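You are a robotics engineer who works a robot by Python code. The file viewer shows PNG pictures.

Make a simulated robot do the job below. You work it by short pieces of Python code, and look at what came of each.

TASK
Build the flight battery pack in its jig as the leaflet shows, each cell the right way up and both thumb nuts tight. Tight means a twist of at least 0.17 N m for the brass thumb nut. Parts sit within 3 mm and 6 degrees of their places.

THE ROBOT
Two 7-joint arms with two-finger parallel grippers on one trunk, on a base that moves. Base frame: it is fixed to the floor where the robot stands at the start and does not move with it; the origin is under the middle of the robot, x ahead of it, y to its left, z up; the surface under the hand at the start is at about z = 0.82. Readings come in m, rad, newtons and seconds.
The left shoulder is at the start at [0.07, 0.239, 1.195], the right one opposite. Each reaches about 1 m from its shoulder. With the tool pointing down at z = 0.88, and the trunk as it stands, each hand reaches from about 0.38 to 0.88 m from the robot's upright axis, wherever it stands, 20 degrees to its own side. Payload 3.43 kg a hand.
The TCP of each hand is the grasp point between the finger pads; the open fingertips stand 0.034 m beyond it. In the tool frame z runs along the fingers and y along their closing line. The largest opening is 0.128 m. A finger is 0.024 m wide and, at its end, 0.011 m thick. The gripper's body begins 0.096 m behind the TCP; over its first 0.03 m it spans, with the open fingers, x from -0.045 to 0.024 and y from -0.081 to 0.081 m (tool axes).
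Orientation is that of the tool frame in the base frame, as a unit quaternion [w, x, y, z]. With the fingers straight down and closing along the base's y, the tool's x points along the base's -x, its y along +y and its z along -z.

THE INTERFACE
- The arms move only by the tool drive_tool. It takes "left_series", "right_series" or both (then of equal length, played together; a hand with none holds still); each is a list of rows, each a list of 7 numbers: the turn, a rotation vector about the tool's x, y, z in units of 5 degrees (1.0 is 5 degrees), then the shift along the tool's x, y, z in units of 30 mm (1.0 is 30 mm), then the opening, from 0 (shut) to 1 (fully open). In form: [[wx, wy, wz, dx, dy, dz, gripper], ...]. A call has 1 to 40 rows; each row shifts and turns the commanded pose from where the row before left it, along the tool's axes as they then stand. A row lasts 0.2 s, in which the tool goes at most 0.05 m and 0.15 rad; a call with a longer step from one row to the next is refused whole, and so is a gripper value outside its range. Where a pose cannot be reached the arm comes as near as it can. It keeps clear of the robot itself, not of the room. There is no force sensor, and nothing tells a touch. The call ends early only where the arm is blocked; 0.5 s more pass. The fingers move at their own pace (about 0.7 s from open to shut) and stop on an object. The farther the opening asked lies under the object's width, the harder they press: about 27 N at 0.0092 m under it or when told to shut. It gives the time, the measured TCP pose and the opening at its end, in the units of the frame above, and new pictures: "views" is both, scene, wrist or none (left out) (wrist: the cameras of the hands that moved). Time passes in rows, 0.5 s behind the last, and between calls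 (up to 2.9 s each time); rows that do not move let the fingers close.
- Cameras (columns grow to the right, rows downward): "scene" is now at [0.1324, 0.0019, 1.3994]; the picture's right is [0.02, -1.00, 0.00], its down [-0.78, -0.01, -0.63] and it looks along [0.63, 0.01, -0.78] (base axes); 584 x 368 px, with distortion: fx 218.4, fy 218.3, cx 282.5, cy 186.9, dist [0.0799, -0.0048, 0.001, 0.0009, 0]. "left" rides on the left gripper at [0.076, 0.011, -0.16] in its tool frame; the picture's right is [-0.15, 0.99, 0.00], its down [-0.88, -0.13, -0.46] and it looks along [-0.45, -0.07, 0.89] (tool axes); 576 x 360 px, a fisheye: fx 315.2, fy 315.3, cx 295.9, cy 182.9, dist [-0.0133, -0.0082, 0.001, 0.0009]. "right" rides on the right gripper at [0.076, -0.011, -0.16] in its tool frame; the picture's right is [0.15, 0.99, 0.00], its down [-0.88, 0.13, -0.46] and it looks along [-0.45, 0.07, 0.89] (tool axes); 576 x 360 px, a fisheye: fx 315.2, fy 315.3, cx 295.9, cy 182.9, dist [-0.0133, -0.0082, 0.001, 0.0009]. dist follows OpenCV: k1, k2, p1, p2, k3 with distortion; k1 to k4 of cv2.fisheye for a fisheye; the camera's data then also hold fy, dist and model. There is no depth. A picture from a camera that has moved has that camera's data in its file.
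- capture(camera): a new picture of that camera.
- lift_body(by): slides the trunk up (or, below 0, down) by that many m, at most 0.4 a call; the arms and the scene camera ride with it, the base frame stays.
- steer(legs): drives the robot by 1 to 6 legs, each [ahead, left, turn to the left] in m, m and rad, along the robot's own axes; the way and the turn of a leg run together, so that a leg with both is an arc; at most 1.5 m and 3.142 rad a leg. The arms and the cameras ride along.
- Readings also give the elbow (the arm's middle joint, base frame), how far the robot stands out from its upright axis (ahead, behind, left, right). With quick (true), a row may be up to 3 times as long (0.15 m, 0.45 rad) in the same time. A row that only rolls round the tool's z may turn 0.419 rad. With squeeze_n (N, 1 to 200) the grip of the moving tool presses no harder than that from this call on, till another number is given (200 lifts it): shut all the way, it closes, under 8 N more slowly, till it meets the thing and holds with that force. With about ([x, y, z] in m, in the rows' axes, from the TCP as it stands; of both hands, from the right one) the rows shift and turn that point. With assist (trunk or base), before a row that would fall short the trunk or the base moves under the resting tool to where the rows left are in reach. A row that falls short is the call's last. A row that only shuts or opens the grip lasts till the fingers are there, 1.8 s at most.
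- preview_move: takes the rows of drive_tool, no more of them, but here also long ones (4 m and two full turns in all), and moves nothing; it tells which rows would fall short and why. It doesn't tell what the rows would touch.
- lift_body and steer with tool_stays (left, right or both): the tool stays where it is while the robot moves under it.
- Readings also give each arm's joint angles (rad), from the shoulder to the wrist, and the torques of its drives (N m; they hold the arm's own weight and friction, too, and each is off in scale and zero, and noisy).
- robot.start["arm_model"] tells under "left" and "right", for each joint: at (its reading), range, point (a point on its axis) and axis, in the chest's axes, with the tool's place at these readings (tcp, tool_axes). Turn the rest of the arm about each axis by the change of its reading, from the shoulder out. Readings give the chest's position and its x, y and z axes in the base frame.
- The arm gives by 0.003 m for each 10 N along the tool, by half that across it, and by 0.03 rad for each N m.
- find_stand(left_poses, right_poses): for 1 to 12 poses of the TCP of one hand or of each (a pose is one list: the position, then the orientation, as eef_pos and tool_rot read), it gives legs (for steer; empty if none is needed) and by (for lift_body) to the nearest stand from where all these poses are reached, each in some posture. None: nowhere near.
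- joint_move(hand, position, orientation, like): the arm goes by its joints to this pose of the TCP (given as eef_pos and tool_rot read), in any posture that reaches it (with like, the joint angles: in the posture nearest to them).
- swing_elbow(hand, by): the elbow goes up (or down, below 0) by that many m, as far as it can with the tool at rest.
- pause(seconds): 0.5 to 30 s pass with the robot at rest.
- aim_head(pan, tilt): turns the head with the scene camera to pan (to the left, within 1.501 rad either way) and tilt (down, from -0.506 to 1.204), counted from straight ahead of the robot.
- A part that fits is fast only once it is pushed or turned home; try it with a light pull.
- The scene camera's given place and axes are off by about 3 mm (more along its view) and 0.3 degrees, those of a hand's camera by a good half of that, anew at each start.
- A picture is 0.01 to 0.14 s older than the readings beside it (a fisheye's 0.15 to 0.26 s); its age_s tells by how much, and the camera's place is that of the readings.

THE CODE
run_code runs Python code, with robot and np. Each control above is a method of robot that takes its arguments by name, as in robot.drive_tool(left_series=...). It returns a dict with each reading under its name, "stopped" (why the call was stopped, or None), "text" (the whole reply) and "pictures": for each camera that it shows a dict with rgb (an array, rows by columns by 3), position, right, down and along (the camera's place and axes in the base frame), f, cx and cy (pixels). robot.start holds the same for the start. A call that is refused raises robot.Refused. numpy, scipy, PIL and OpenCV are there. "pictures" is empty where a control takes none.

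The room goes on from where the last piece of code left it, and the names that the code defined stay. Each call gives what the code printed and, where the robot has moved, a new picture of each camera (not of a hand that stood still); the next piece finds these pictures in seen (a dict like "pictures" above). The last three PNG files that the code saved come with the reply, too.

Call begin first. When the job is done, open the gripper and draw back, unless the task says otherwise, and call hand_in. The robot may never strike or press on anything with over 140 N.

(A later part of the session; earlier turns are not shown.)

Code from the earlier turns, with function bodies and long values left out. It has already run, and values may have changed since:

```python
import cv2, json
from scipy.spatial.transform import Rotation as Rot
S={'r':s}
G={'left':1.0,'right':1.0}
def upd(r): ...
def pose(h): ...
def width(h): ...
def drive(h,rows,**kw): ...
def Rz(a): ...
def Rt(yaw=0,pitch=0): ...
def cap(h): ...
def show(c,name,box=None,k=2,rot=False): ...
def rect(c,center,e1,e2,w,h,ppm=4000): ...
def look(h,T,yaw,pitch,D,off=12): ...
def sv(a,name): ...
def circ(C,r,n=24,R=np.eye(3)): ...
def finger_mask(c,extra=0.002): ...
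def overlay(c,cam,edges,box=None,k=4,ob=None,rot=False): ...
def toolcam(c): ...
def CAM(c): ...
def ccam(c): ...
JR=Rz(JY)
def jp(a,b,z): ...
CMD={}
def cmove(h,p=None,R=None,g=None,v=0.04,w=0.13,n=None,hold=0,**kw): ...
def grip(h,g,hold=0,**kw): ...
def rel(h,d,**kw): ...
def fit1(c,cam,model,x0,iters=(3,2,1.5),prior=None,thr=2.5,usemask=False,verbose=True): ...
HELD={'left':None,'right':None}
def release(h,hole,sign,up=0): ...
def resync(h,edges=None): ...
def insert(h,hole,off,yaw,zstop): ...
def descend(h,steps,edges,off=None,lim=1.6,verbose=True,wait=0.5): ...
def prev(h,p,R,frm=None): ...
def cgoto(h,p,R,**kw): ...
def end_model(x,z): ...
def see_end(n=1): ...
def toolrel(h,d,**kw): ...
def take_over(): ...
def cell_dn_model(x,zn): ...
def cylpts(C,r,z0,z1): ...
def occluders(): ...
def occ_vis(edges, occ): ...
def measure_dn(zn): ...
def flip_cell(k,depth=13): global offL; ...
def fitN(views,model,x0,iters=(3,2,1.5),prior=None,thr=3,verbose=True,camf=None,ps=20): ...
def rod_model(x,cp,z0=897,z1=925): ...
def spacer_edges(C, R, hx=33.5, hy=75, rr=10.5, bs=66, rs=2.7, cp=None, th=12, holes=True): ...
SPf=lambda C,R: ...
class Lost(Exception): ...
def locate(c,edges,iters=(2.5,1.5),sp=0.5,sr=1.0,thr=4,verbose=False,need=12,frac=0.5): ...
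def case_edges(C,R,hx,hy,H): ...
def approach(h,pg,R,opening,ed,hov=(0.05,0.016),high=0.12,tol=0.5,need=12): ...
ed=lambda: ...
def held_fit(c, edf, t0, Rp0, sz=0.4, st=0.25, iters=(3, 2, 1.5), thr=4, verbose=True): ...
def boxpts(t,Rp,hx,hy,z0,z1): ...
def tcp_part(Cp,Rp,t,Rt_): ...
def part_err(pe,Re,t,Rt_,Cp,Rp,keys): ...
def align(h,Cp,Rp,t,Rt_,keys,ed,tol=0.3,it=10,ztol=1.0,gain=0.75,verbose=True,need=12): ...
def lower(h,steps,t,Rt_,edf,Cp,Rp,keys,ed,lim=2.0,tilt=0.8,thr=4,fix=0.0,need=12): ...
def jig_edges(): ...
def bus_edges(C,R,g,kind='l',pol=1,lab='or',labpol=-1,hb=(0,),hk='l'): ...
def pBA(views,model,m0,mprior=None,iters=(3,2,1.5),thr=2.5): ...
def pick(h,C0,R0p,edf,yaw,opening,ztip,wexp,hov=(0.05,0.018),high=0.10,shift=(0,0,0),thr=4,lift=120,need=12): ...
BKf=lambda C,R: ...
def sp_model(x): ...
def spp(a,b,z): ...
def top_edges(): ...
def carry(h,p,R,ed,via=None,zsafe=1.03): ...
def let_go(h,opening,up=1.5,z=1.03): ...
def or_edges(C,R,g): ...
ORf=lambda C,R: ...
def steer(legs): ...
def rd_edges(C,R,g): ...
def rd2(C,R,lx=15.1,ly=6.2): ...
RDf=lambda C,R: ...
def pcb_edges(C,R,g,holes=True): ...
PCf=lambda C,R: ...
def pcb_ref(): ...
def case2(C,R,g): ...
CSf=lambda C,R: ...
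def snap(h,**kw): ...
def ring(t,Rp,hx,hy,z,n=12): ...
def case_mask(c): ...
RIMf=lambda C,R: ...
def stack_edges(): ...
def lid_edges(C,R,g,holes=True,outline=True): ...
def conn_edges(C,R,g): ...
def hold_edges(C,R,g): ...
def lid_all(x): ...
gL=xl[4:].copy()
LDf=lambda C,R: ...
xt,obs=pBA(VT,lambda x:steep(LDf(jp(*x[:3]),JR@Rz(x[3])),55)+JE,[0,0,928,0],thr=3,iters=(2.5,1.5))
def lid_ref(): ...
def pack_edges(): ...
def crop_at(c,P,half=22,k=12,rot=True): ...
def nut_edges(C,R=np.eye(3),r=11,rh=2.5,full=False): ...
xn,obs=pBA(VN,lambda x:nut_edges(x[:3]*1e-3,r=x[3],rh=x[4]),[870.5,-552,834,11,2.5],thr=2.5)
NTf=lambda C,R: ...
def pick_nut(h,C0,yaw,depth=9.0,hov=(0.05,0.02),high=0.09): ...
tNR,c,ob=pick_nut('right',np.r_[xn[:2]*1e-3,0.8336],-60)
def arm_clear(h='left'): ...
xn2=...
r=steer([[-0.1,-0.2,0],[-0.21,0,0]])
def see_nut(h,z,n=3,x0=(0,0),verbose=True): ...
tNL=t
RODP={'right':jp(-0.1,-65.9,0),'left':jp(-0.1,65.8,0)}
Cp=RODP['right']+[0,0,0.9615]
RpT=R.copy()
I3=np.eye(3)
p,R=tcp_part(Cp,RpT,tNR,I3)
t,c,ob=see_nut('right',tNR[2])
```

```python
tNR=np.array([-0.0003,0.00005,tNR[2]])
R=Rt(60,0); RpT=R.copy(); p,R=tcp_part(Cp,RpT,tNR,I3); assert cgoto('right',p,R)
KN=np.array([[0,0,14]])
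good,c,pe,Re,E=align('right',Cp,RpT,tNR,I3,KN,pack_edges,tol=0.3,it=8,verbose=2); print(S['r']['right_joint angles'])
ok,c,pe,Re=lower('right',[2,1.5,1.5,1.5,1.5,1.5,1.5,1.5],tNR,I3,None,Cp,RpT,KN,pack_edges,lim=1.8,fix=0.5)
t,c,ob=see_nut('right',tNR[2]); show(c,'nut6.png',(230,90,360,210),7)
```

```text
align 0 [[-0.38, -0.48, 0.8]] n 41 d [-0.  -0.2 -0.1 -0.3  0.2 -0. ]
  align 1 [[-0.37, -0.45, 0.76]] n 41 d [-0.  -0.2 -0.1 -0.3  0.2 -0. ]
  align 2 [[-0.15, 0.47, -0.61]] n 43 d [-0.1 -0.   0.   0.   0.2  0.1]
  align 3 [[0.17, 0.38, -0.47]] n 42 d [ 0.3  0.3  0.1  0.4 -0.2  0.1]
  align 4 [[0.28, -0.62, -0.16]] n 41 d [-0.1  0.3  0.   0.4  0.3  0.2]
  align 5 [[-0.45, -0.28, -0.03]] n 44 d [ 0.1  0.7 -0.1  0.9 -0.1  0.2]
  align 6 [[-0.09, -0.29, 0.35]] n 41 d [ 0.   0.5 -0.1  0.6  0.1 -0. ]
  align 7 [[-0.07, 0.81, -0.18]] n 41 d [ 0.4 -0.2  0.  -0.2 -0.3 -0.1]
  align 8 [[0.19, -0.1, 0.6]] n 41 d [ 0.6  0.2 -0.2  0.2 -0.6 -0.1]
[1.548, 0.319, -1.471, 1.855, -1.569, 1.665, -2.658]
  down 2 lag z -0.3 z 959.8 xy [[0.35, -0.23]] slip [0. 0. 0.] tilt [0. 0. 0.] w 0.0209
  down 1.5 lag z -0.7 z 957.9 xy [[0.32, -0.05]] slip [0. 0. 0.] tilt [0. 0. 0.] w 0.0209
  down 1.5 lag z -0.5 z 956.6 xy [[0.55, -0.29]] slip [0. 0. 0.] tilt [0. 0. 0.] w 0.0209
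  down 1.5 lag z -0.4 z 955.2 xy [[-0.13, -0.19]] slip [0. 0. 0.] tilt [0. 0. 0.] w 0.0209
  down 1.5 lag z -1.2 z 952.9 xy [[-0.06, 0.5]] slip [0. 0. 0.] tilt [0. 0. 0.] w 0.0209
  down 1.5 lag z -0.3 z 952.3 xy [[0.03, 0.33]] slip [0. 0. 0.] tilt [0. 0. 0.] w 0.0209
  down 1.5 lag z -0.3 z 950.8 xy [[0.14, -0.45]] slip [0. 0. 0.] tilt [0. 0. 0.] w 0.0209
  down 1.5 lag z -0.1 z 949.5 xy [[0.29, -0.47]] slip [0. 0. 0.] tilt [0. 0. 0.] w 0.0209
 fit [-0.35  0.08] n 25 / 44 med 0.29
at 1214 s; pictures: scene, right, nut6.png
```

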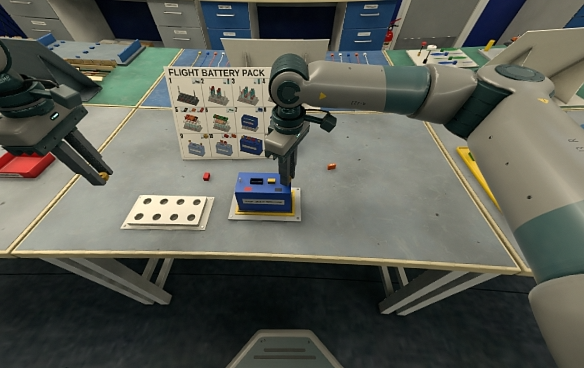

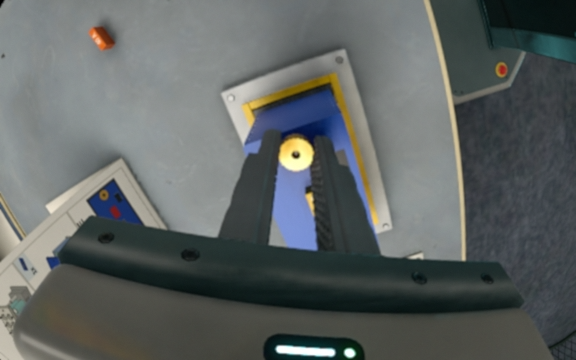

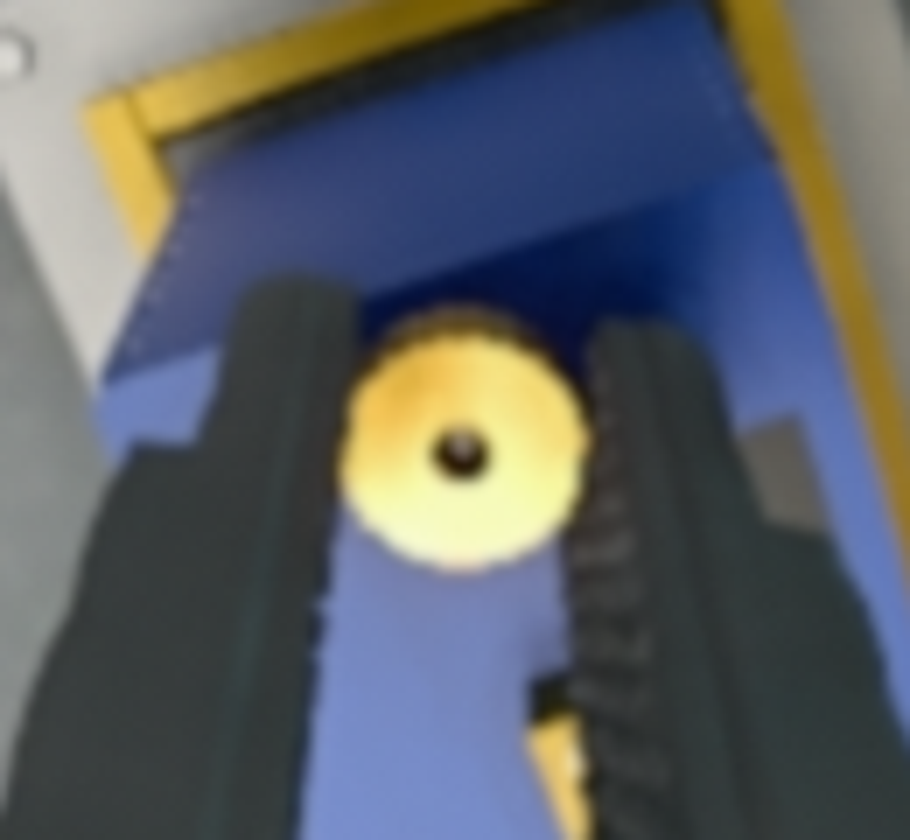

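```python
ok,c,pe,Re=lower('right',[1.2]*8,tNR,I3,None,Cp,RpT,KN,pack_edges,lim=1.8,fix=0.4)
t,c,ob=see_nut('right',tNR[2]); show(c,'nut6.png',(230,90,360,210),7); print(S['r']['right_joint torques'])
```

```text
down 1.2 lag z 0.1 z 948.3 xy [[-0.04, -0.41]] slip [0. 0. 0.] tilt [0. 0. 0.] w 0.0209
  down 1.2 lag z -0.9 z 946.2 xy [[0.15, 0.55]] slip [0. 0. 0.] tilt [0. 0. 0.] w 0.0209
  down 1.2 lag z -0.4 z 945.5 xy [[0.05, 0.03]] slip [0. 0. 0.] tilt [0. 0. 0.] w 0.0209
  down 1.2 lag z 0.7 z 945.4 xy [[-0.06, -0.01]] slip [0. 0. 0.] tilt [0. 0. 0.] w 0.0209
  down 1.2 lag z 1.5 z 945.0 xy [[-0.24, 0.16]] slip [0. 0. 0.] tilt [0. 0. 0.] w 0.0209
  down 1.2 lag z 2.7 z 945.0 xy [[-0.27, 0.21]] slip [0. 0. 0.] tilt [0. 0. 0.] w 0.0209
 fit [-0.78  0.18] n 21 / 44 med 0.19
[22.68, 1.26, 6.6, -0.4, 0.3, 0.23, 0.12]
at 1221 s; pictures: scene, right, nut6.png
```

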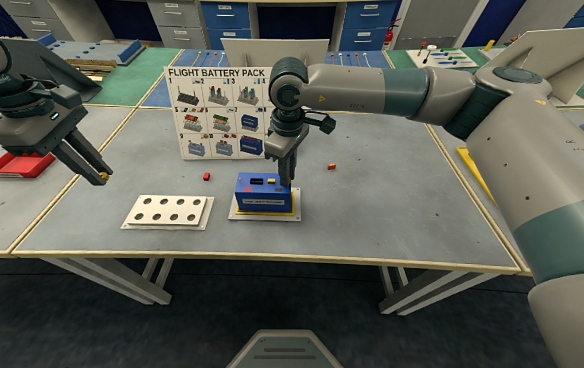

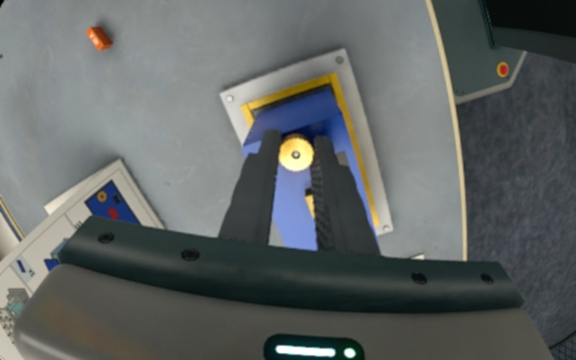

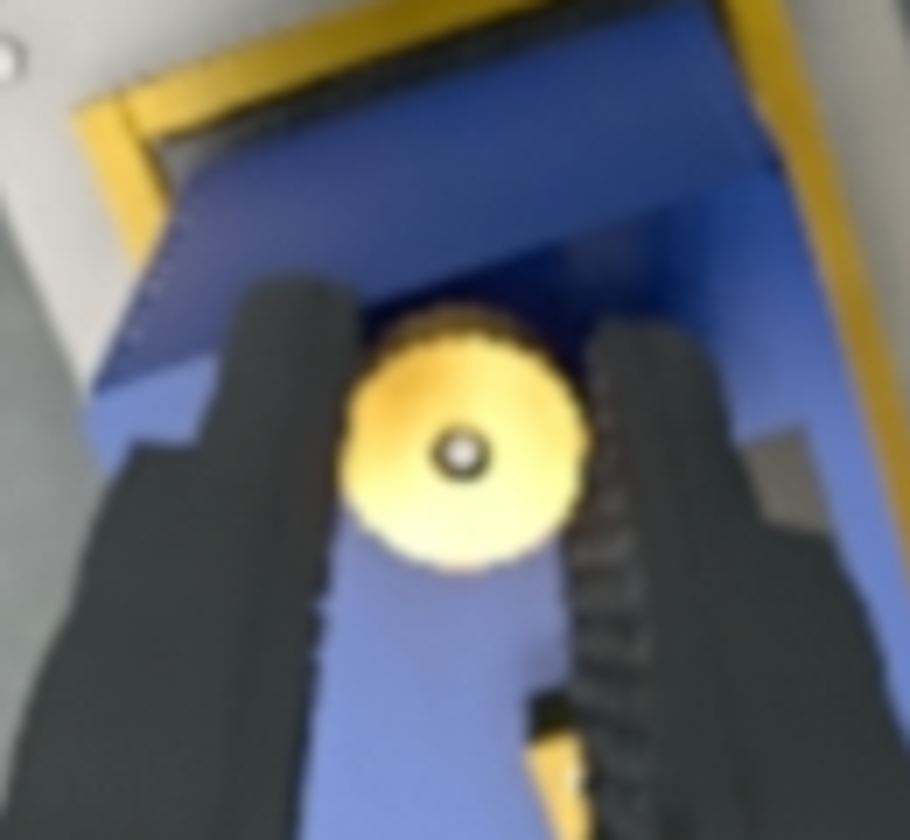

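```python
def torque7(h,n=4):
    v=[]
    for i in range(n): v.append(upd(robot.pause(seconds=0.5))[h+'_joint torques'][6])
    return np.array(v)
def yaw_of(R): return np.degrees(np.arctan2(-R[0,1],R[1,1]))
def turn(h,deg,w=0.2,**kw):
    n=int(np.ceil(abs(np.radians(deg))/w)); rows=[[0,0,deg/n/5,0,0,0,float(G[h])]]*n
    r=drive(h,rows,**kw); CMD[h]=(CMD[h][0],CMD[h][1]@Rz(deg)); return r
def state(h,t,nt=4,label=''):
    tq=torque7(h,nt) if nt else np.array([np.nan]); c=snap(h,n=1,wait=0 if nt else 0.5); pe,Re=locate(c,pack_edges())
    yl=np.degrees(Rot.from_matrix(CMD[h][1].T@Re).as_rotvec())[2]; N=pe+Re@t
    print(label,'yaw %.0f'%yaw_of(Re),'top %.2f'%(N[2]*1e3),'xy',np.round(((N-RODP[h])@JR)[:2]*1e3,2),'zlag %.1f'%((pe[2]-CMD[h][0][2])*1e3),'twistlag %.2f'%(-yl),'tq %.3f'%tq.mean(),np.round(tq,2),'j7',S['r'][h+'_joint angles'][6],'w',width(h))
    return c,pe,Re,tq.mean()
state('right',tNR)
grip('right',0,hold=1,squeeze_n=15)
for i in range(5):
    r=turn('right',60)
    c,pe,Re,tq=state('right',tNR)
    if r['stopped']: break
```

```text
yaw 60 top 944.98 xy [-0.29  0.18] zlag 3.6 twistlag 0.13 tq 0.135 [0.08 0.19 0.15 0.12] j7 -2.656 w 0.0209
 yaw 0 top 944.70 xy [-0.16 -0.08] zlag 3.3 twistlag 0.14 tq 0.157 [0.22 0.27 0.08 0.06] j7 -1.609 w 0.0211
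 yaw -60 top 944.49 xy [-0.18 -0.19] zlag 3.1 twistlag 0.13 tq 0.148 [0.12 0.16 0.12 0.19] j7 -0.562 w 0.0211
 yaw -120 top 943.99 xy [-0.16 -0.03] zlag 2.6 twistlag 0.12 tq 0.170 [0.15 0.07 0.22 0.24] j7 0.487 w 0.0211
 yaw -180 top 943.95 xy [-0.27 -0.17] zlag 2.6 twistlag 0.30 tq 0.147 [0.17 0.18 0.21 0.03] j7 1.529 w 0.0212
 yaw 120 top 943.65 xy [-0.39  0.18] zlag 2.3 twistlag 0.18 tq 0.233 [0.34 0.25 0.1  0.24] j7 2.574 w 0.0212
at 1242 s; pictures: scene, right
```

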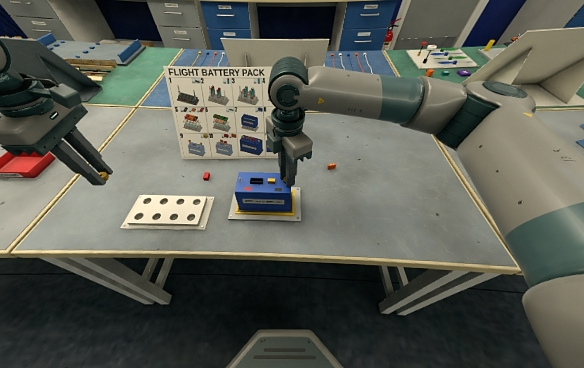

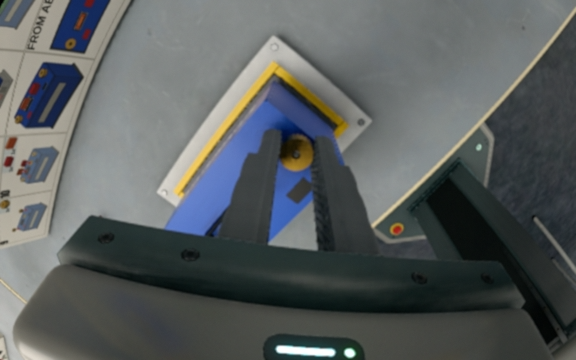

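```python
def rewind(h,t,ztop,yaw0,deg=300,sq=15,lift=0,opening=29):
    c=snap(h,n=1,wait=0); pe,Re=locate(c,pack_edges())
    rel(h,(0,0,max(0,(pe[2]-CMD[h][0][2])*1e3-1.0)))
    grip(h,opening/128,hold=1); HELD[h]=HELD_N
    if lift: rel(h,(0,0,lift),v=0.005)
    turn(h,-deg,w=0.35)
    c=snap(h,n=1); CMD[h]=locate(c,pack_edges())
    R=Rt(yaw0,0); Cp=RODP[h]+[0,0,ztop*1e-3]; t_=np.array([0,0,t[2]]); p,R=tcp_part(Cp,R,t_,I3); cmove(h,p,R,v=0.004)
    good,c,pe,Re,E=align(h,Cp,R,t_,I3,np.array([[0,0,4]]),pack_edges,tol=0.4,it=5,ztol=0.8)
    CMD[h]=(pe,Re)
    w=grip(h,0,hold=5,squeeze_n=sq)
    c=snap(h,n=1); pe,Re=locate(c,pack_edges()); t2=(Cp-pe)@Re; t2[:2]=0
    print(' regrip w',w,'t',np.round(t2*1e3,2)); return t2
HELD_N=HELD['right']
t=rewind('right',tNR,943.65,60)
state('right',t)
rel('right',(0,0,-0.8))
for i in range(6):
    r=turn('right',50)
    c,pe,Re,tq=state('right',t,nt=6)
    if r['stopped'] or tq>0.4: break
```

```text
align 2 [[0.02, -0.35, -0.64]] n 48 d [-0.  -0.1 -0.1 -0.   0.3 -0.1]
 regrip w 0.0211 t [ 0.    0.   24.16]
 yaw 60 top 943.65 xy [ 0.18 -0.39] zlag 0.5 twistlag 0.52 tq 0.180 [0.13 0.1  0.2  0.29] j7 -2.665 w 0.0211
 yaw 10 top 942.90 xy [-0.   -0.08] zlag 0.5 twistlag -0.19 tq 0.193 [0.09 0.32 0.22 0.13 0.27 0.13] j7 -1.78 w 0.021
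 yaw -40 top 942.72 xy [-0.08 -0.01] zlag 0.3 twistlag -0.04 tq 0.120 [-0.03  0.07  0.22  0.16  0.09  0.21] j7 -0.911 w 0.021
 yaw -90 top 943.10 xy [-0.1  0.3] zlag 0.7 twistlag 0.04 tq 0.157 [0.14 0.17 0.24 0.28 0.   0.11] j7 -0.04 w 0.021
 yaw -140 top 942.57 xy [0.07 0.2 ] zlag 0.2 twistlag 0.03 tq 0.228 [0.35 0.29 0.21 0.14 0.14 0.24] j7 0.831 w 0.021
 yaw 170 top 942.47 xy [0.3  0.06] zlag 0.1 twistlag 0.25 tq 0.120 [0.13 0.06 0.17 0.02 0.14 0.2 ] j7 1.698 w 0.021
 yaw 120 top 942.49 xy [ 0.21 -0.18] zlag 0.1 twistlag 0.51 tq 0.125 [ 0.01  0.24 -0.05  0.21  0.17  0.17] j7 2.566 w 0.021
at 1284 s; pictures: scene
```

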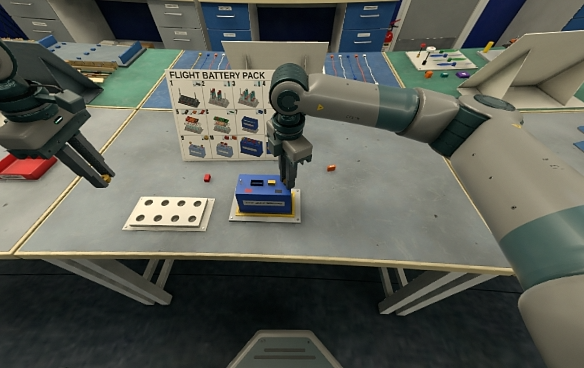

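```python
t=rewind('right',t,942.4,60)
state('right',t,nt=8)
rel('right',(0,0,-0.8))
for i in range(6):
    tqs=[]
    for j in range(5):
        r=turn('right',10); tqs.append(r['right_joint torques'][6])
    print('  moving tq',np.round(np.mean(tqs),3),tqs)
    c,pe,Re,tq=state('right',t,nt=4)
    if r['stopped'] or np.mean(tqs)>0.55: break
```

```text
align 0 [[-0.31, 0.14, 0.39]] n 49 d [ 0.3  0.7 -0.3  0.8 -0.7  0.2]
 regrip w 0.0212 t [ 0.    0.   24.61]
 yaw 60 top 942.41 xy [-0.42 -0.29] zlag 0.1 twistlag 0.02 tq 0.191 [0.26 0.06 0.22 0.22 0.31 0.18 0.15 0.13] j7 -2.66 w 0.0212
  moving tq 0.216 [0.21, 0.18, 0.16, 0.16, 0.37]
 yaw 10 top 941.30 xy [-0.07 -0.04] zlag -0.2 twistlag -0.12 tq 0.168 [0.24 0.2  0.06 0.17] j7 -1.784 w 0.0212
  moving tq 0.206 [0.14, 0.27, 0.16, 0.24, 0.22]
 yaw -40 top 941.20 xy [-0.21 -0.1 ] zlag -0.3 twistlag 0.01 tq 0.177 [0.2  0.18 0.11 0.22] j7 -0.915 w 0.0212
  moving tq 0.162 [0.18, 0.23, 0.06, 0.12, 0.22]
 yaw -90 top 941.55 xy [-0.14  0.15] zlag 0.0 twistlag -0.04 tq 0.147 [0.19 0.06 0.21 0.13] j7 -0.042 w 0.0212
  moving tq 0.212 [0.14, 0.2, 0.19, 0.23, 0.3]
 yaw -140 top 940.79 xy [-0.21  0.11] zlag -0.7 twistlag -0.06 tq 0.185 [0.28 0.16 0.12 0.18] j7 0.833 w 0.0212
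  moving tq 0.236 [0.24, 0.18, 0.26, 0.27, 0.23]
 yaw 170 top 940.68 xy [-0.3   0.15] zlag -0.9 twistlag -0.20 tq 0.210 [0.24 0.21 0.15 0.24] j7 1.709 w 0.0209
  moving tq 0.184 [0.22, 0.16, 0.17, 0.22, 0.15]
 yaw 120 top 940.70 xy [-0.25  0.37] zlag -0.8 twistlag 0.06 tq 0.100 [0.04 0.04 0.18 0.14] j7 2.571 w 0.0211
at 1330 s; pictures: scene
```

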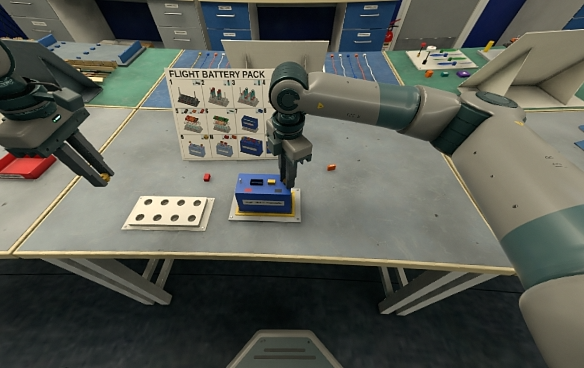

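```python
import inspect
h='right'
c0=snap(h,n=2,wait=0); show(c0,'a0.png',k=2)
pe,Re=locate(c0,pack_edges()); print(pe, CMD[h][0], t)
rel(h,(0,0,max(0,(pe[2]-CMD[h][0][2])*1e3-1.0)))
grip(h,29/128,hold=2); HELD[h]=HELD_N
c1=snap(h,n=2); show(c1,'a1.png',k=2)
rel(h,(0,0,30),v=0.01); HELD[h]=None
c2=snap(h,n=2); show(c2,'a2.png',k=2)
print(pose(h), xn)
```

```text
[ 0.5594 -0.0061  0.9653] [ 0.5593 -0.0062  0.9662] [0.     0.     0.0246]
(array([ 0.5592, -0.0066,  0.9958]), array([[ 0.5038, -0.8638, -0.0017],
       [-0.8638, -0.5038,  0.001 ],
       [-0.0017,  0.001 , -1.    ]])) [ 869.5771 -551.5913  833.4018   10.8748    2.3036]
at 1334 s; pictures: scene, right, a0.png, a1.png, a2.png
```

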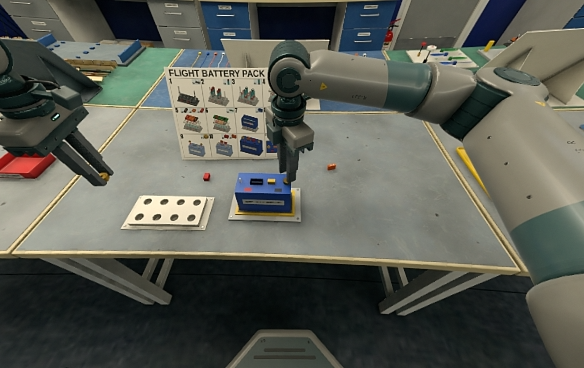

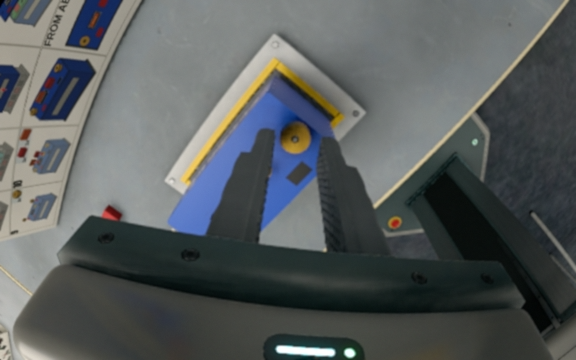

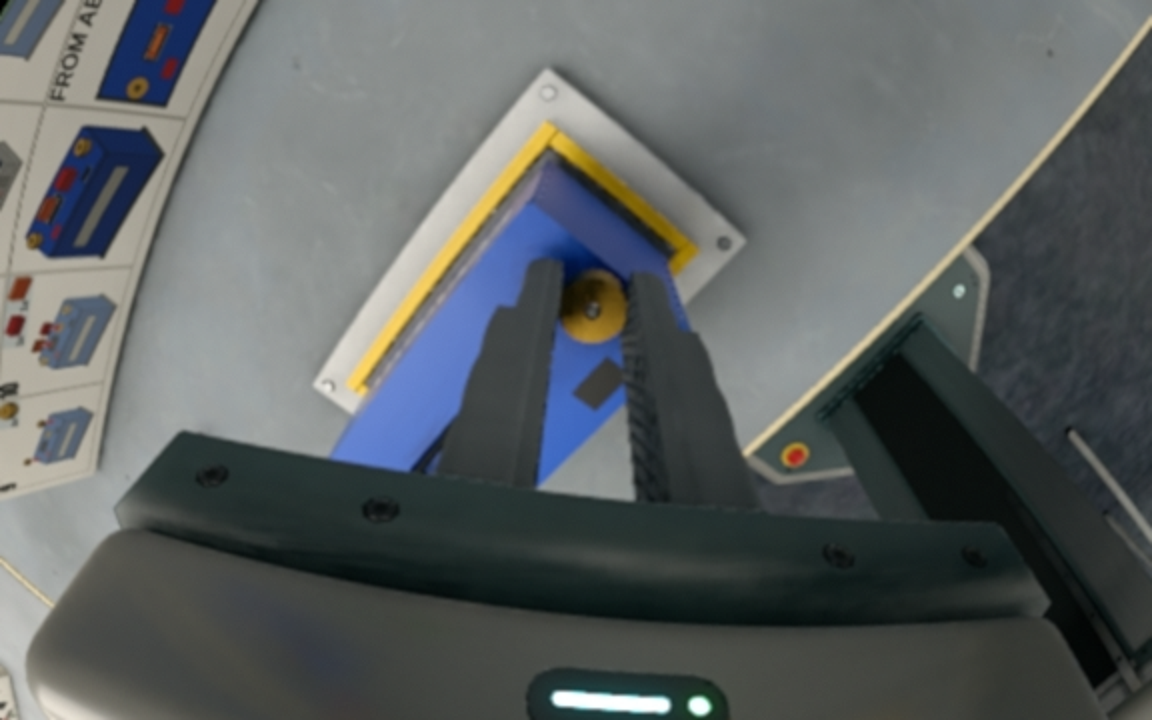

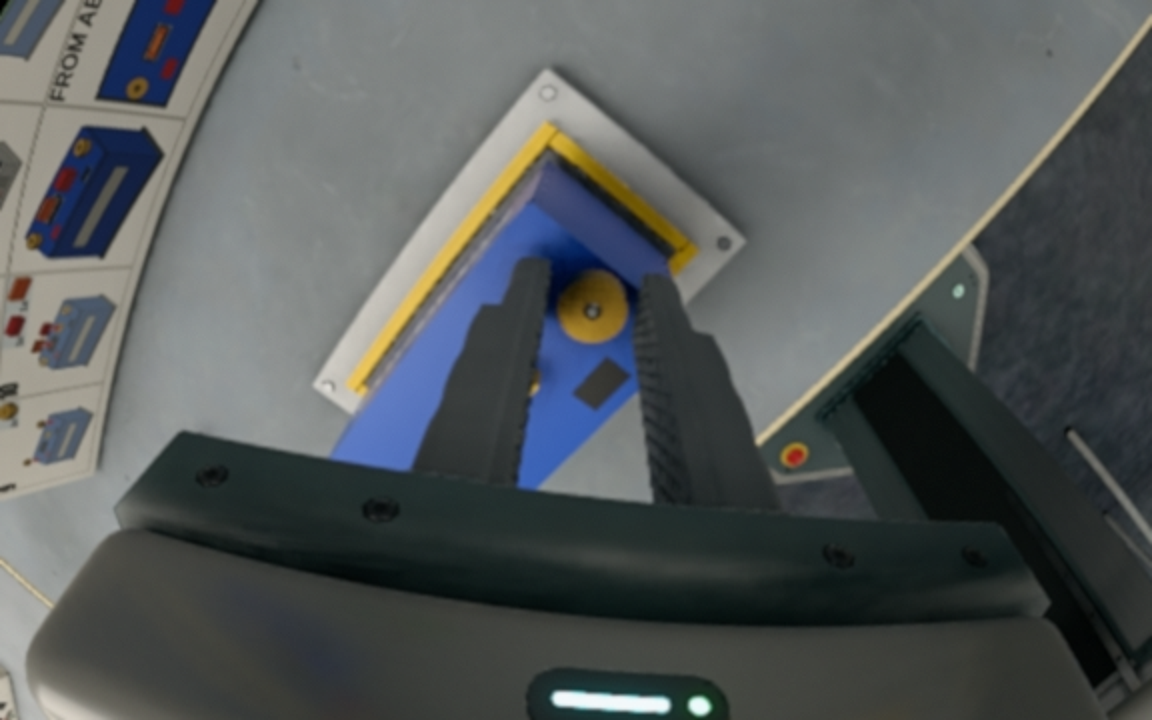

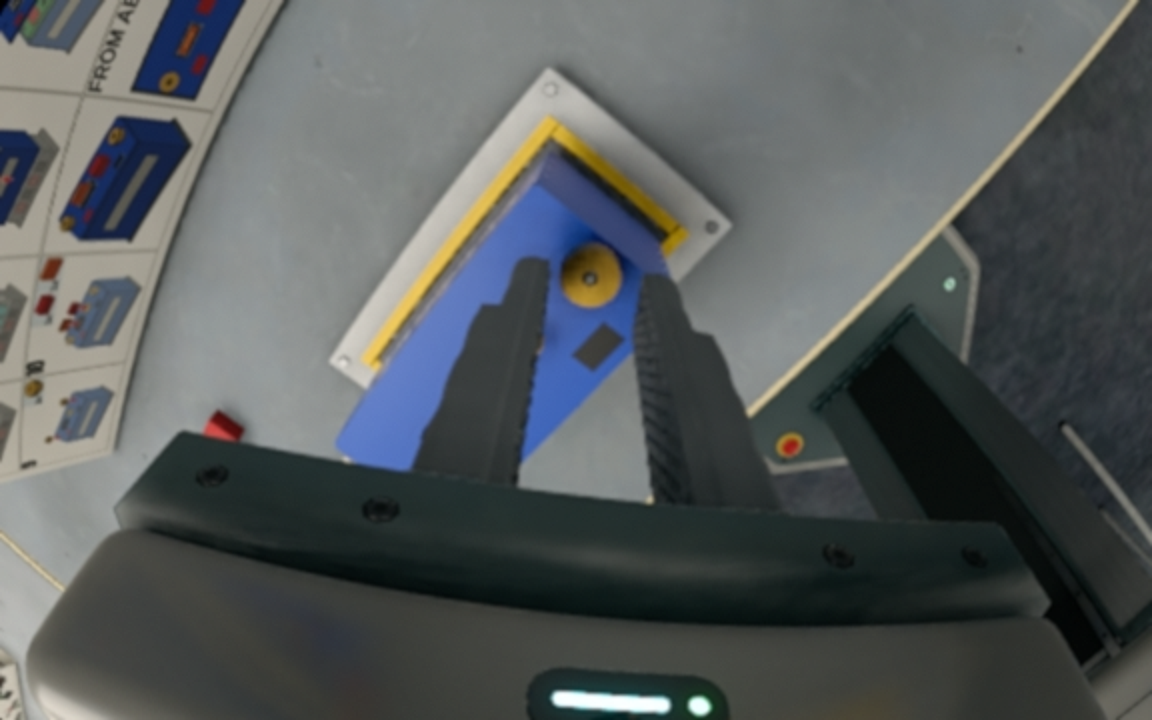

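```python
VN=[c2]
for k in range(3):
    turn(h,-100,w=0.35); c=snap(h,n=3); VN.append(c)
for c in VN:
    pe,Re=locate(c,pack_edges()); print(np.round(pe*1e3,1), round(yaw_of(Re)))
def nutmodel(x,cp): return nut_edges(np.array(x[:3])*1e-3,np.eye(3),r=x[3],rh=xn[4])[1:]
x,ob=fitN(VN,nutmodel,[RODP[h][0]*1e3,RODP[h][1]*1e3,942,10.87])
print(RODP[h])
ims=[rect(ccam(c),np.array([x[0],x[1],x[2]])*1e-3,np.array([0,-1,0.]),np.array([-1,0,0.]),0.03,0.03,10000) for c in [c1]+VN]
im=np.hstack(ims); g=im.astype(float); g=np.clip((g-np.array([120,80,0]))*3,0,255).astype(np.uint8)
sv(np.vstack([im,g]),'b0.png')
```

```text
[558.6  -6.5 995.4] 120
[559.1  -6.  996.1] -140
[559.5  -6.3 996.3] -40
[558.9  -6.1 996.8] 60
 fit [559.25  -6.3  943.17  10.64] sd [0.11 0.12 0.6  0.17] n 60 med 0.21
[ 0.5596 -0.0064  0.    ]
at 1340 s; pictures: scene, right, b0.png
```

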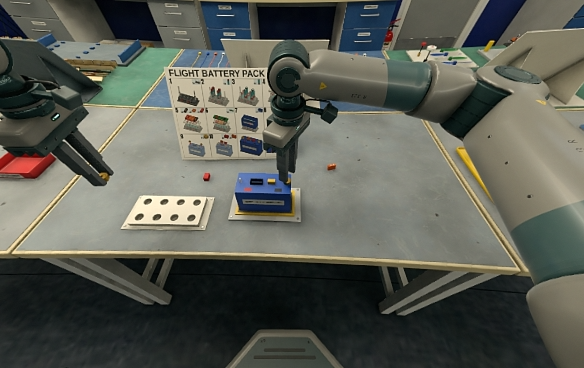

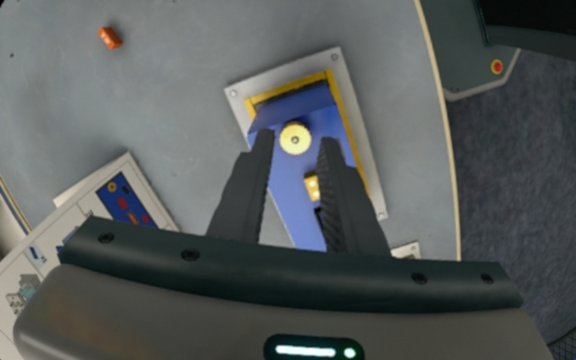

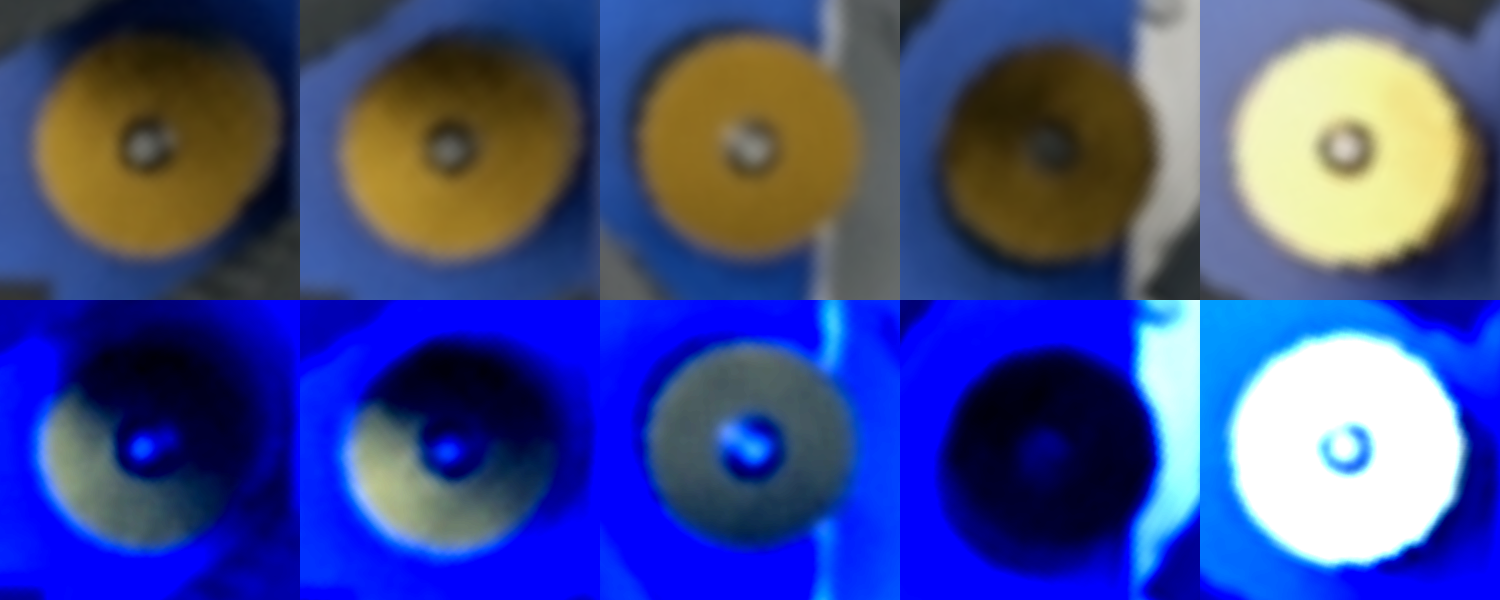

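```python
T=RODP[h]+[0,0,0.933]
for yw in (60,45,30):
    for pt in (55,45):
        p,R=look(h,T,yw,pt,0.26,off=25); print(yw,pt,np.round(p,3),np.round(p+R@[0,0,0.034],3),np.round(p+R@[0.076,-0.011,-0.16],3),prev(h,p,R)[:200])
```

```text
60 55 [ 0.521 -0.078  0.949] [ 0.535 -0.054  0.929] [ 0.443 -0.235  0.978] every row is in reach
60 45 [ 0.523 -0.074  0.963] [ 0.535 -0.054  0.938] [ 0.449 -0.225  1.022] every row is in reach
45 55 [ 0.503 -0.065  0.949] [ 0.523 -0.046  0.929] [ 0.388 -0.197  0.978] right hand would fall short: row 7 (row 7: joint 4 at its end (1 is at the shoulder); short by 0.013 m and 0.122 rad; the last pose is in reach with the trunk moved by 0.05 m; with assist the robot lo
45 45 [ 0.506 -0.063  0.963] [ 0.523 -0.046  0.938] [ 0.396 -0.188  1.022] right hand would fall short: row 6 (row 6: joint 4 at its end (1 is at the shoulder); short by 0.003 m and 0.035 rad; the last pose is in reach with the trunk moved by 0.05 m; with assist the robot lo
30 55 [ 0.49  -0.049  0.949] [ 0.514 -0.035  0.929] [ 0.344 -0.146  0.978] right hand would fall short: row 7, 8 (row 7: joint 4 at its end (1 is at the shoulder); short by 0.013 m and 0.14 rad; the last pose is in reach with the trunk moved by 0.1 m; with assist the robot l
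30 45 [ 0.494 -0.047  0.963] [ 0.514 -0.035  0.938] [ 0.355 -0.14   1.022] right hand would fall short: row 7 (row 7: joint 4 at its end (1 is at the shoulder); short by 0.013 m and 0.14 rad; the last pose is in reach with the trunk moved by 0.1 m; with assist the robot look
at 1340 s; pictures: scene
```

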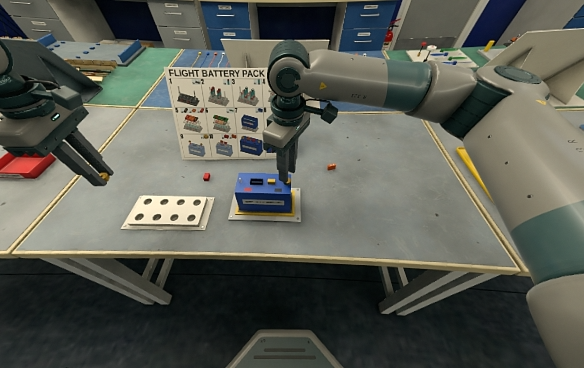

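```python
p,R=look(h,T,60,55,0.265,off=25)
cgoto(h,[0.53,-0.10,1.02],Rt(60,0),g=0.45)
cgoto(h,p+[0,0,0.05],R); cgoto(h,p,R)
cs=snap(h,n=5); show(cs,'c0.png',k=2,rot=True)
cam=CAM(cs); d=T-cam['position']; d[2]=0; d/=np.linalg.norm(d); e1=np.array([d[1],-d[0],0])
im=rect(ccam(cs),RODP[h]+[0,0,0.935],e1,np.array([0,0,-1.]),0.05,0.036,20000)
for z in (928.2,933.2,942.2):
    y=int(360-(z-935)*20); cv2.line(im,(0,y),(150,y),(255,255,255),1)
sv(im,'c1.png')
```

```text
at 1345 s; pictures: scene, right, c0.png, c1.png
```

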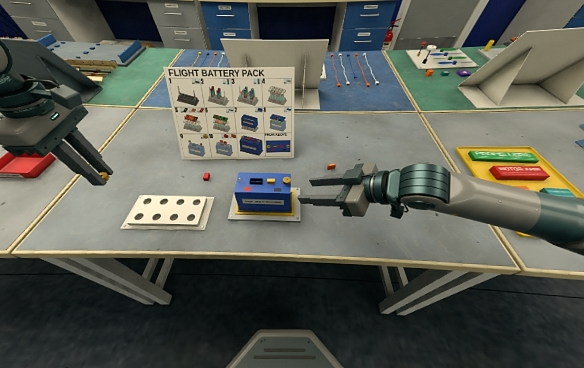

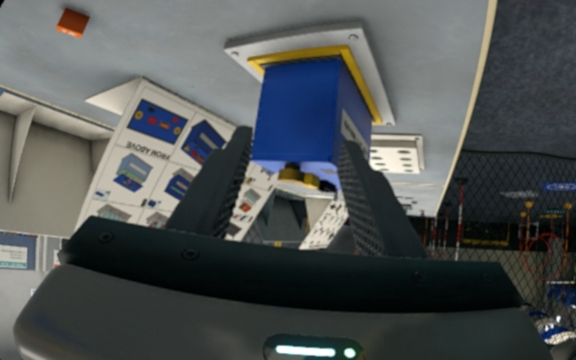

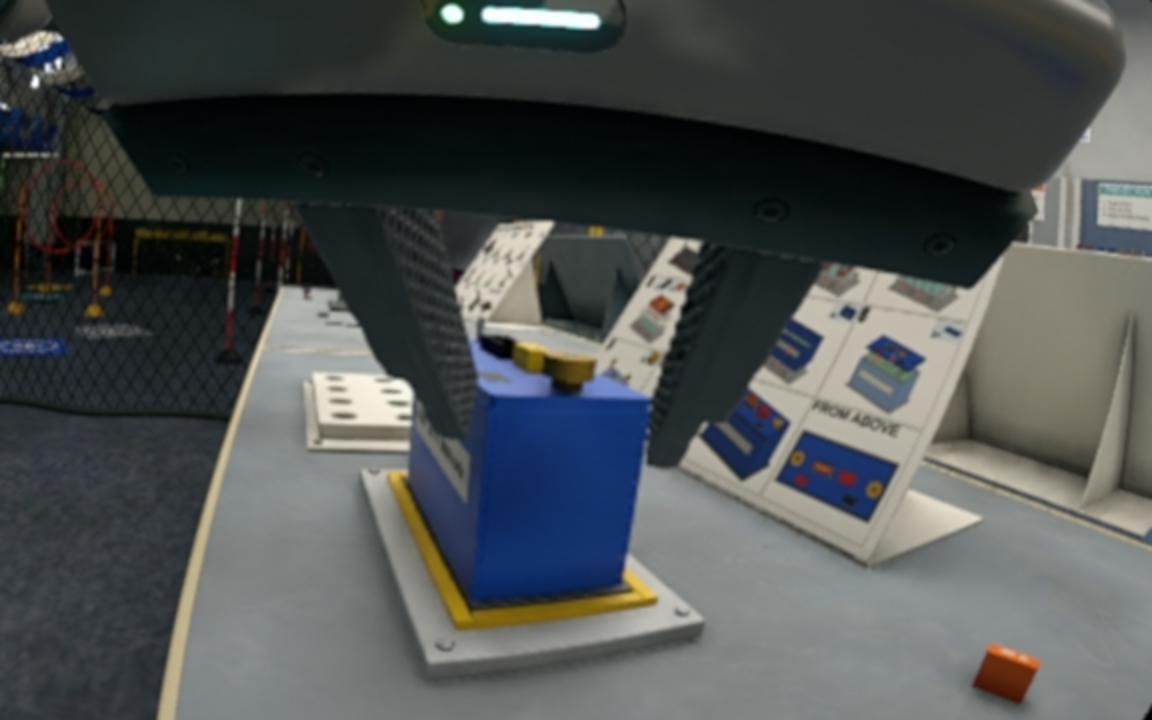

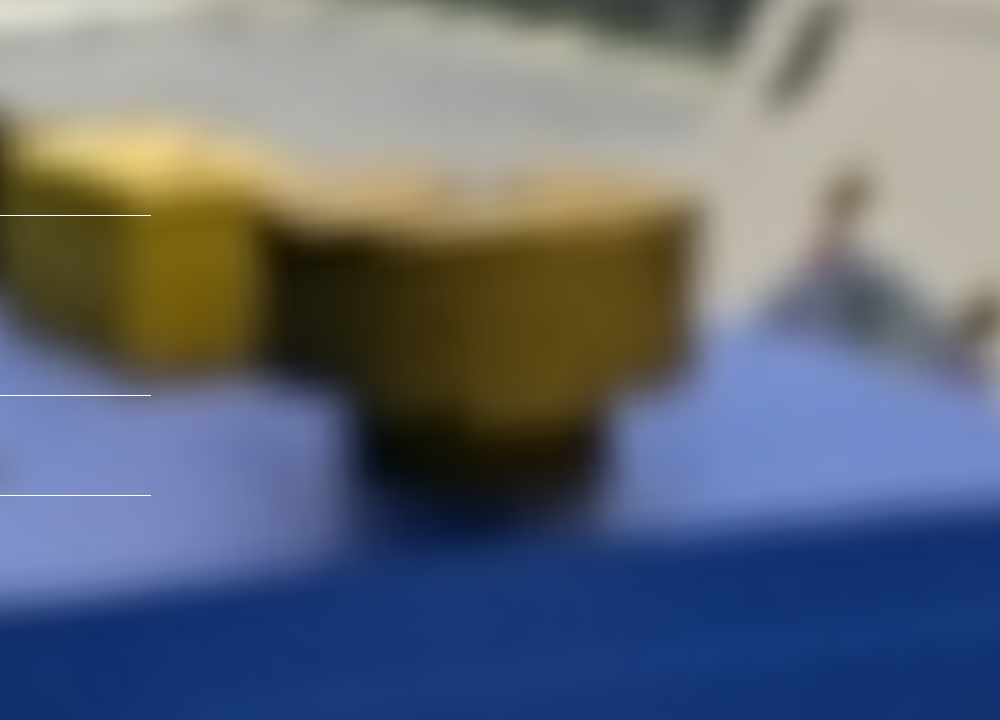

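```python
print(xt, gL)
try:
    pe,Re=locate(cs,pack_edges(),verbose=True,frac=0.3)
except Exception as e: print(e)
cam=CAM(cs)
def draw_on(im,cam,center,e1,e2,w,hh,ppm,P,col=(255,0,0)):
    n=np.cross(e1,e2); o=cam['position']; D=P-o; s=((center-o)@n)/(D@n); Q=o+D*s[:,None]-center
    for q in Q: cv2.circle(im,(int((q@e1+w/2)*ppm),int((q@e2+hh/2)*ppm)),2,col,-1)
cen=RODP[h]+[0,0,0.930]; e2=np.array([0,0,-1.])
im=rect(ccam(cs),cen,e1,e2,0.1,0.05,11000)
for z,r in ((942.2,11),(933.2,11),(928.2,7)):
    draw_on(im,cam,cen,e1,e2,0.1,0.05,11000,circ(RODP[h]+[0,0,z*1e-3],r*1e-3,24,np.eye(3))[0])
for k in lid_ref(): draw_on(im,cam,cen,e1,e2,0.1,0.05,11000,k['P'],(0,255,0))
sv(im,'c2.png')
```

```text
[ -0.0186   0.034  928.1983  -0.0249] [ 36.6597  77.6165  65.7187   2.404  -24.9762  41.8618   5.8347   9.8269  -0.1332 -21.8419   5.1912  10.2405  11.8864  -0.082   20.0551   7.7384
  17.6962   8.0668   5.2447  15.1728]
few edges 3
at 1345 s; pictures: c2.png
```

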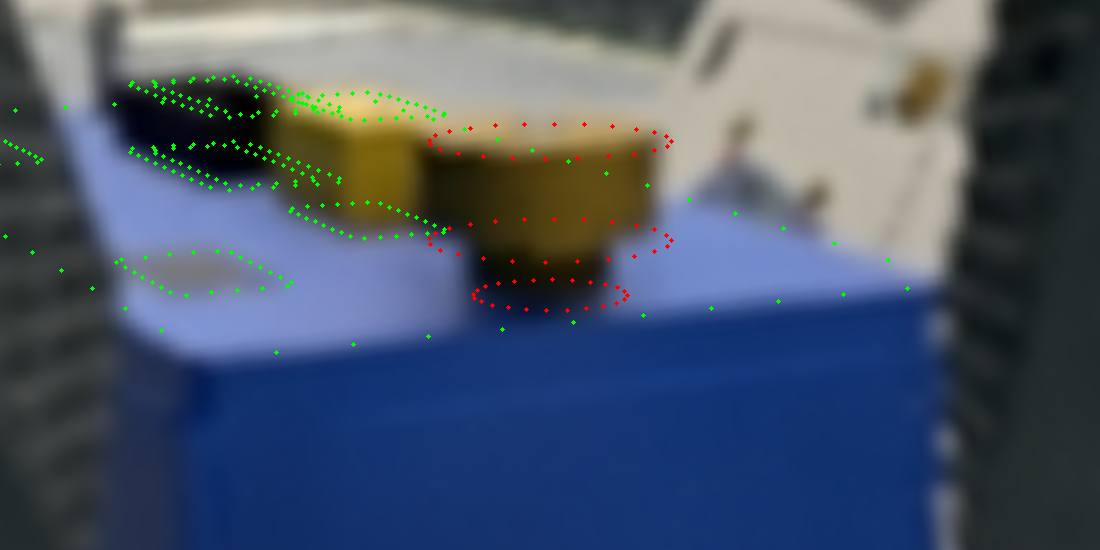

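```python
cgoto(h,CMD[h][0]+[0,-0.01,0.06],CMD[h][1]); cgoto(h,[0.54,-0.06,1.03],Rt(60,0),g=29/128)
def approach(h,ztop,yaw0,sq,tz=0.0245):
    R=Rt(yaw0,0); t_=np.array([0,0,tz]); HELD[h]=None
    for dz in (20,):
        Cp=RODP[h]+[0,0,(ztop+dz)*1e-3]; p,R=tcp_part(Cp,R,t_,I3); cgoto(h,p,R,v=0.02)
        good,c,pe,Re,E=align(h,Cp,R,t_,I3,np.array([[0,0,4]]),pack_edges,tol=0.5,it=5,ztol=1.0)
    rel(h,(0,0,-20),v=0.006); HELD[h]=HELD_N
    Cp=RODP[h]+[0,0,ztop*1e-3]
    good,c,pe,Re,E=align(h,Cp,R,t_,I3,np.array([[0,0,4]]),pack_edges,tol=0.4,it=5,ztol=0.8)
    CMD[h]=(pe,Re)
    w=grip(h,0,hold=5,squeeze_n=sq)
    c=snap(h,n=1); pe,Re=locate(c,pack_edges()); t2=(Cp-pe)@Re; t2[:2]=0
    print(' grip w',w,'t',np.round(t2*1e3,2)); return t2
t=approach(h,943.1,60,20)
state(h,t,nt=6,label='0')
for k in range(5):
    turn(h,60); c,pe,Re,tq=state(h,t,nt=6,label=str(60*(k+1)))
    if tq>0.45: break
```

```text
align 1 [[-0.11, -0.2, -0.08]] n 53 d [ 0.2  0.5  0.1  0.8 -0.2 -0. ]
  align 1 [[0.3, -0.15, 0.1]] n 46 d [ 0.1  0.6 -0.1  0.7 -0.2  0.1]
 grip w 0.0214 t [ 0.   0.  24.5]
0 yaw 60 top 943.10 xy [0.09 0.11] zlag -0.1 twistlag 0.07 tq 0.195 [0.29 0.2  0.22 0.17 0.18 0.11] j7 -2.655 w 0.0214
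60 yaw 0 top 942.44 xy [ 0.25 -0.05] zlag -0.8 twistlag 0.35 tq 0.108 [0.2  0.04 0.15 0.1  0.08 0.08] j7 -1.614 w 0.0214
120 yaw -60 top 942.66 xy [ 0.1  -0.16] zlag -0.5 twistlag 0.21 tq 0.112 [0.08 0.08 0.06 0.12 0.11 0.22] j7 -0.565 w 0.0214
180 yaw -120 top 942.75 xy [0.11 0.04] zlag -0.4 twistlag 0.27 tq 0.132 [0.08 0.18 0.18 0.15 0.12 0.08] j7 0.48 w 0.0214
240 yaw 180 top 942.69 xy [ 0.18 -0.02] zlag -0.5 twistlag 0.21 tq 0.093 [0.11 0.04 0.19 0.08 0.11 0.03] j7 1.531 w 0.0214
300 yaw 120 top 942.71 xy [0.31 0.15] zlag -0.5 twistlag 0.24 tq 0.152 [0.16 0.14 0.17 0.12 0.13 0.19] j7 2.576 w 0.0214
at 1384 s; pictures: scene, right
```

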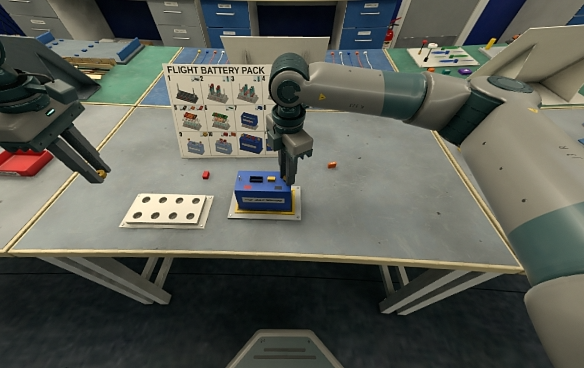

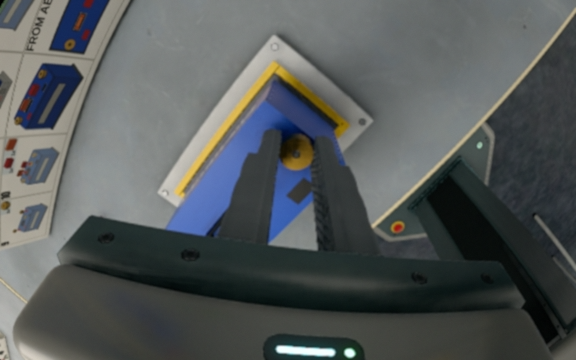

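```python
t=rewind(h,t,942.6,60,sq=20)
state(h,t,nt=8,label='0')
for k in range(5):
    turn(h,60); c,pe,Re,tq=state(h,t,nt=8,label=str(60*(k+1)))
    if tq>0.45: break
```

```text
align 0 [[-0.28, -0.27, -0.45]] n 48 d [-0.6  0.3 -0.3  0.3  0.3  0.5]
 regrip w 0.0211 t [ 0.    0.   24.44]
0 yaw 60 top 942.56 xy [ 0.17 -0.38] zlag 0.3 twistlag 0.06 tq 0.200 [0.2  0.16 0.3  0.17 0.1  0.27 0.23 0.17] j7 -2.651 w 0.0211
60 yaw -1 top 942.11 xy [-0.38 -0.3 ] zlag -0.1 twistlag -0.27 tq 0.193 [0.16 0.17 0.18 0.22 0.12 0.31 0.26 0.12] j7 -1.599 w 0.0211
120 yaw -60 top 942.04 xy [-0.22  0.14] zlag -0.2 twistlag -0.00 tq 0.171 [0.21 0.19 0.23 0.18 0.16 0.11 0.17 0.12] j7 -0.557 w 0.0211
180 yaw -120 top 942.44 xy [0.34 0.39] zlag 0.2 twistlag 0.10 tq 0.156 [0.19 0.3  0.17 0.11 0.08 0.21 0.15 0.04] j7 0.487 w 0.0211
240 yaw 180 top 942.68 xy [ 0.49 -0.26] zlag 0.5 twistlag 0.15 tq 0.189 [0.28 0.15 0.21 0.17 0.2  0.07 0.09 0.34] j7 1.534 w 0.0211
300 yaw 120 top 942.62 xy [ 0.16 -0.37] zlag 0.4 twistlag 0.12 tq 0.124 [0.12 0.22 0.12 0.15 0.03 0.18 0.12 0.05] j7 2.581 w 0.0212
at 1426 s; pictures: scene
```

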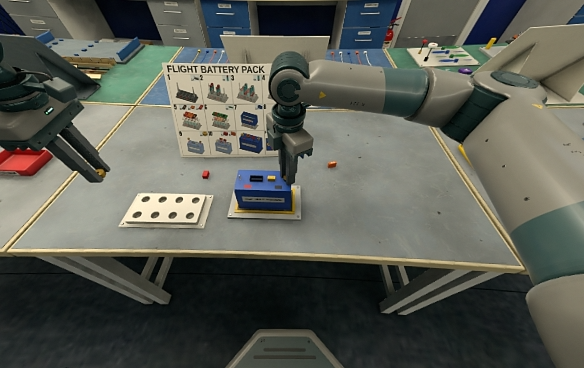

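```python
def burst(h,n,deg=23.5):
    out=[]
    for i in range(n):
        r=turn(h,deg,w=0.415); Rm=pose(h)[1]
        out.append([r[h+'_joint torques'][6],-np.degrees(Rot.from_matrix(CMD[h][1].T@Rm).as_rotvec())[2]])
    o=np.array(out); print(' tq',np.round(o[:,0],2),'mean %.3f'%o[:,0].mean(),'| lag',np.round(o[:,1],2),'mean %.2f'%o[:,1].mean()); return o
grip(h,29/128,hold=2,squeeze_n=200)
turn(h,-282,w=0.35)
print('open'); o0=burst(h,12)
t=rewind(h,t,942.4,60,sq=200)
print('shut'); o1=burst(h,12)
state(h,t,nt=6)
```

```text
open
 tq [0.16 0.18 0.12 0.21 0.17 0.19 0.19 0.21 0.21 0.04 0.08 0.11] mean 0.156 | lag [-0.2   0.2   0.26  0.41 -0.17  0.19  0.24 -0.03  0.19  0.26 -0.08  0.2 ] mean 0.12
  align 0 [[0.24, -0.03, 0.28]] n 48 d [ 0.1  0.2 -0.4  0.2 -0.4  0.2]
 regrip w 0.0206 t [ 0.    0.   24.77]
shut
 tq [0.32 0.26 0.24 0.39 0.17 0.22 0.4  0.37 0.36 0.4  0.22 0.46] mean 0.318 | lag [0.68 0.64 0.49 0.48 0.47 0.53 0.48 0.41 0.52 0.47 0.4  0.25] mean 0.48
 yaw 138 top 943.06 xy [-0.1  -0.37] zlag 0.7 twistlag -0.01 tq 0.133 [0.09 0.15 0.12 0.25 0.13 0.06] j7 2.265 w 0.0209
at 1461 s; pictures: scene, right
```

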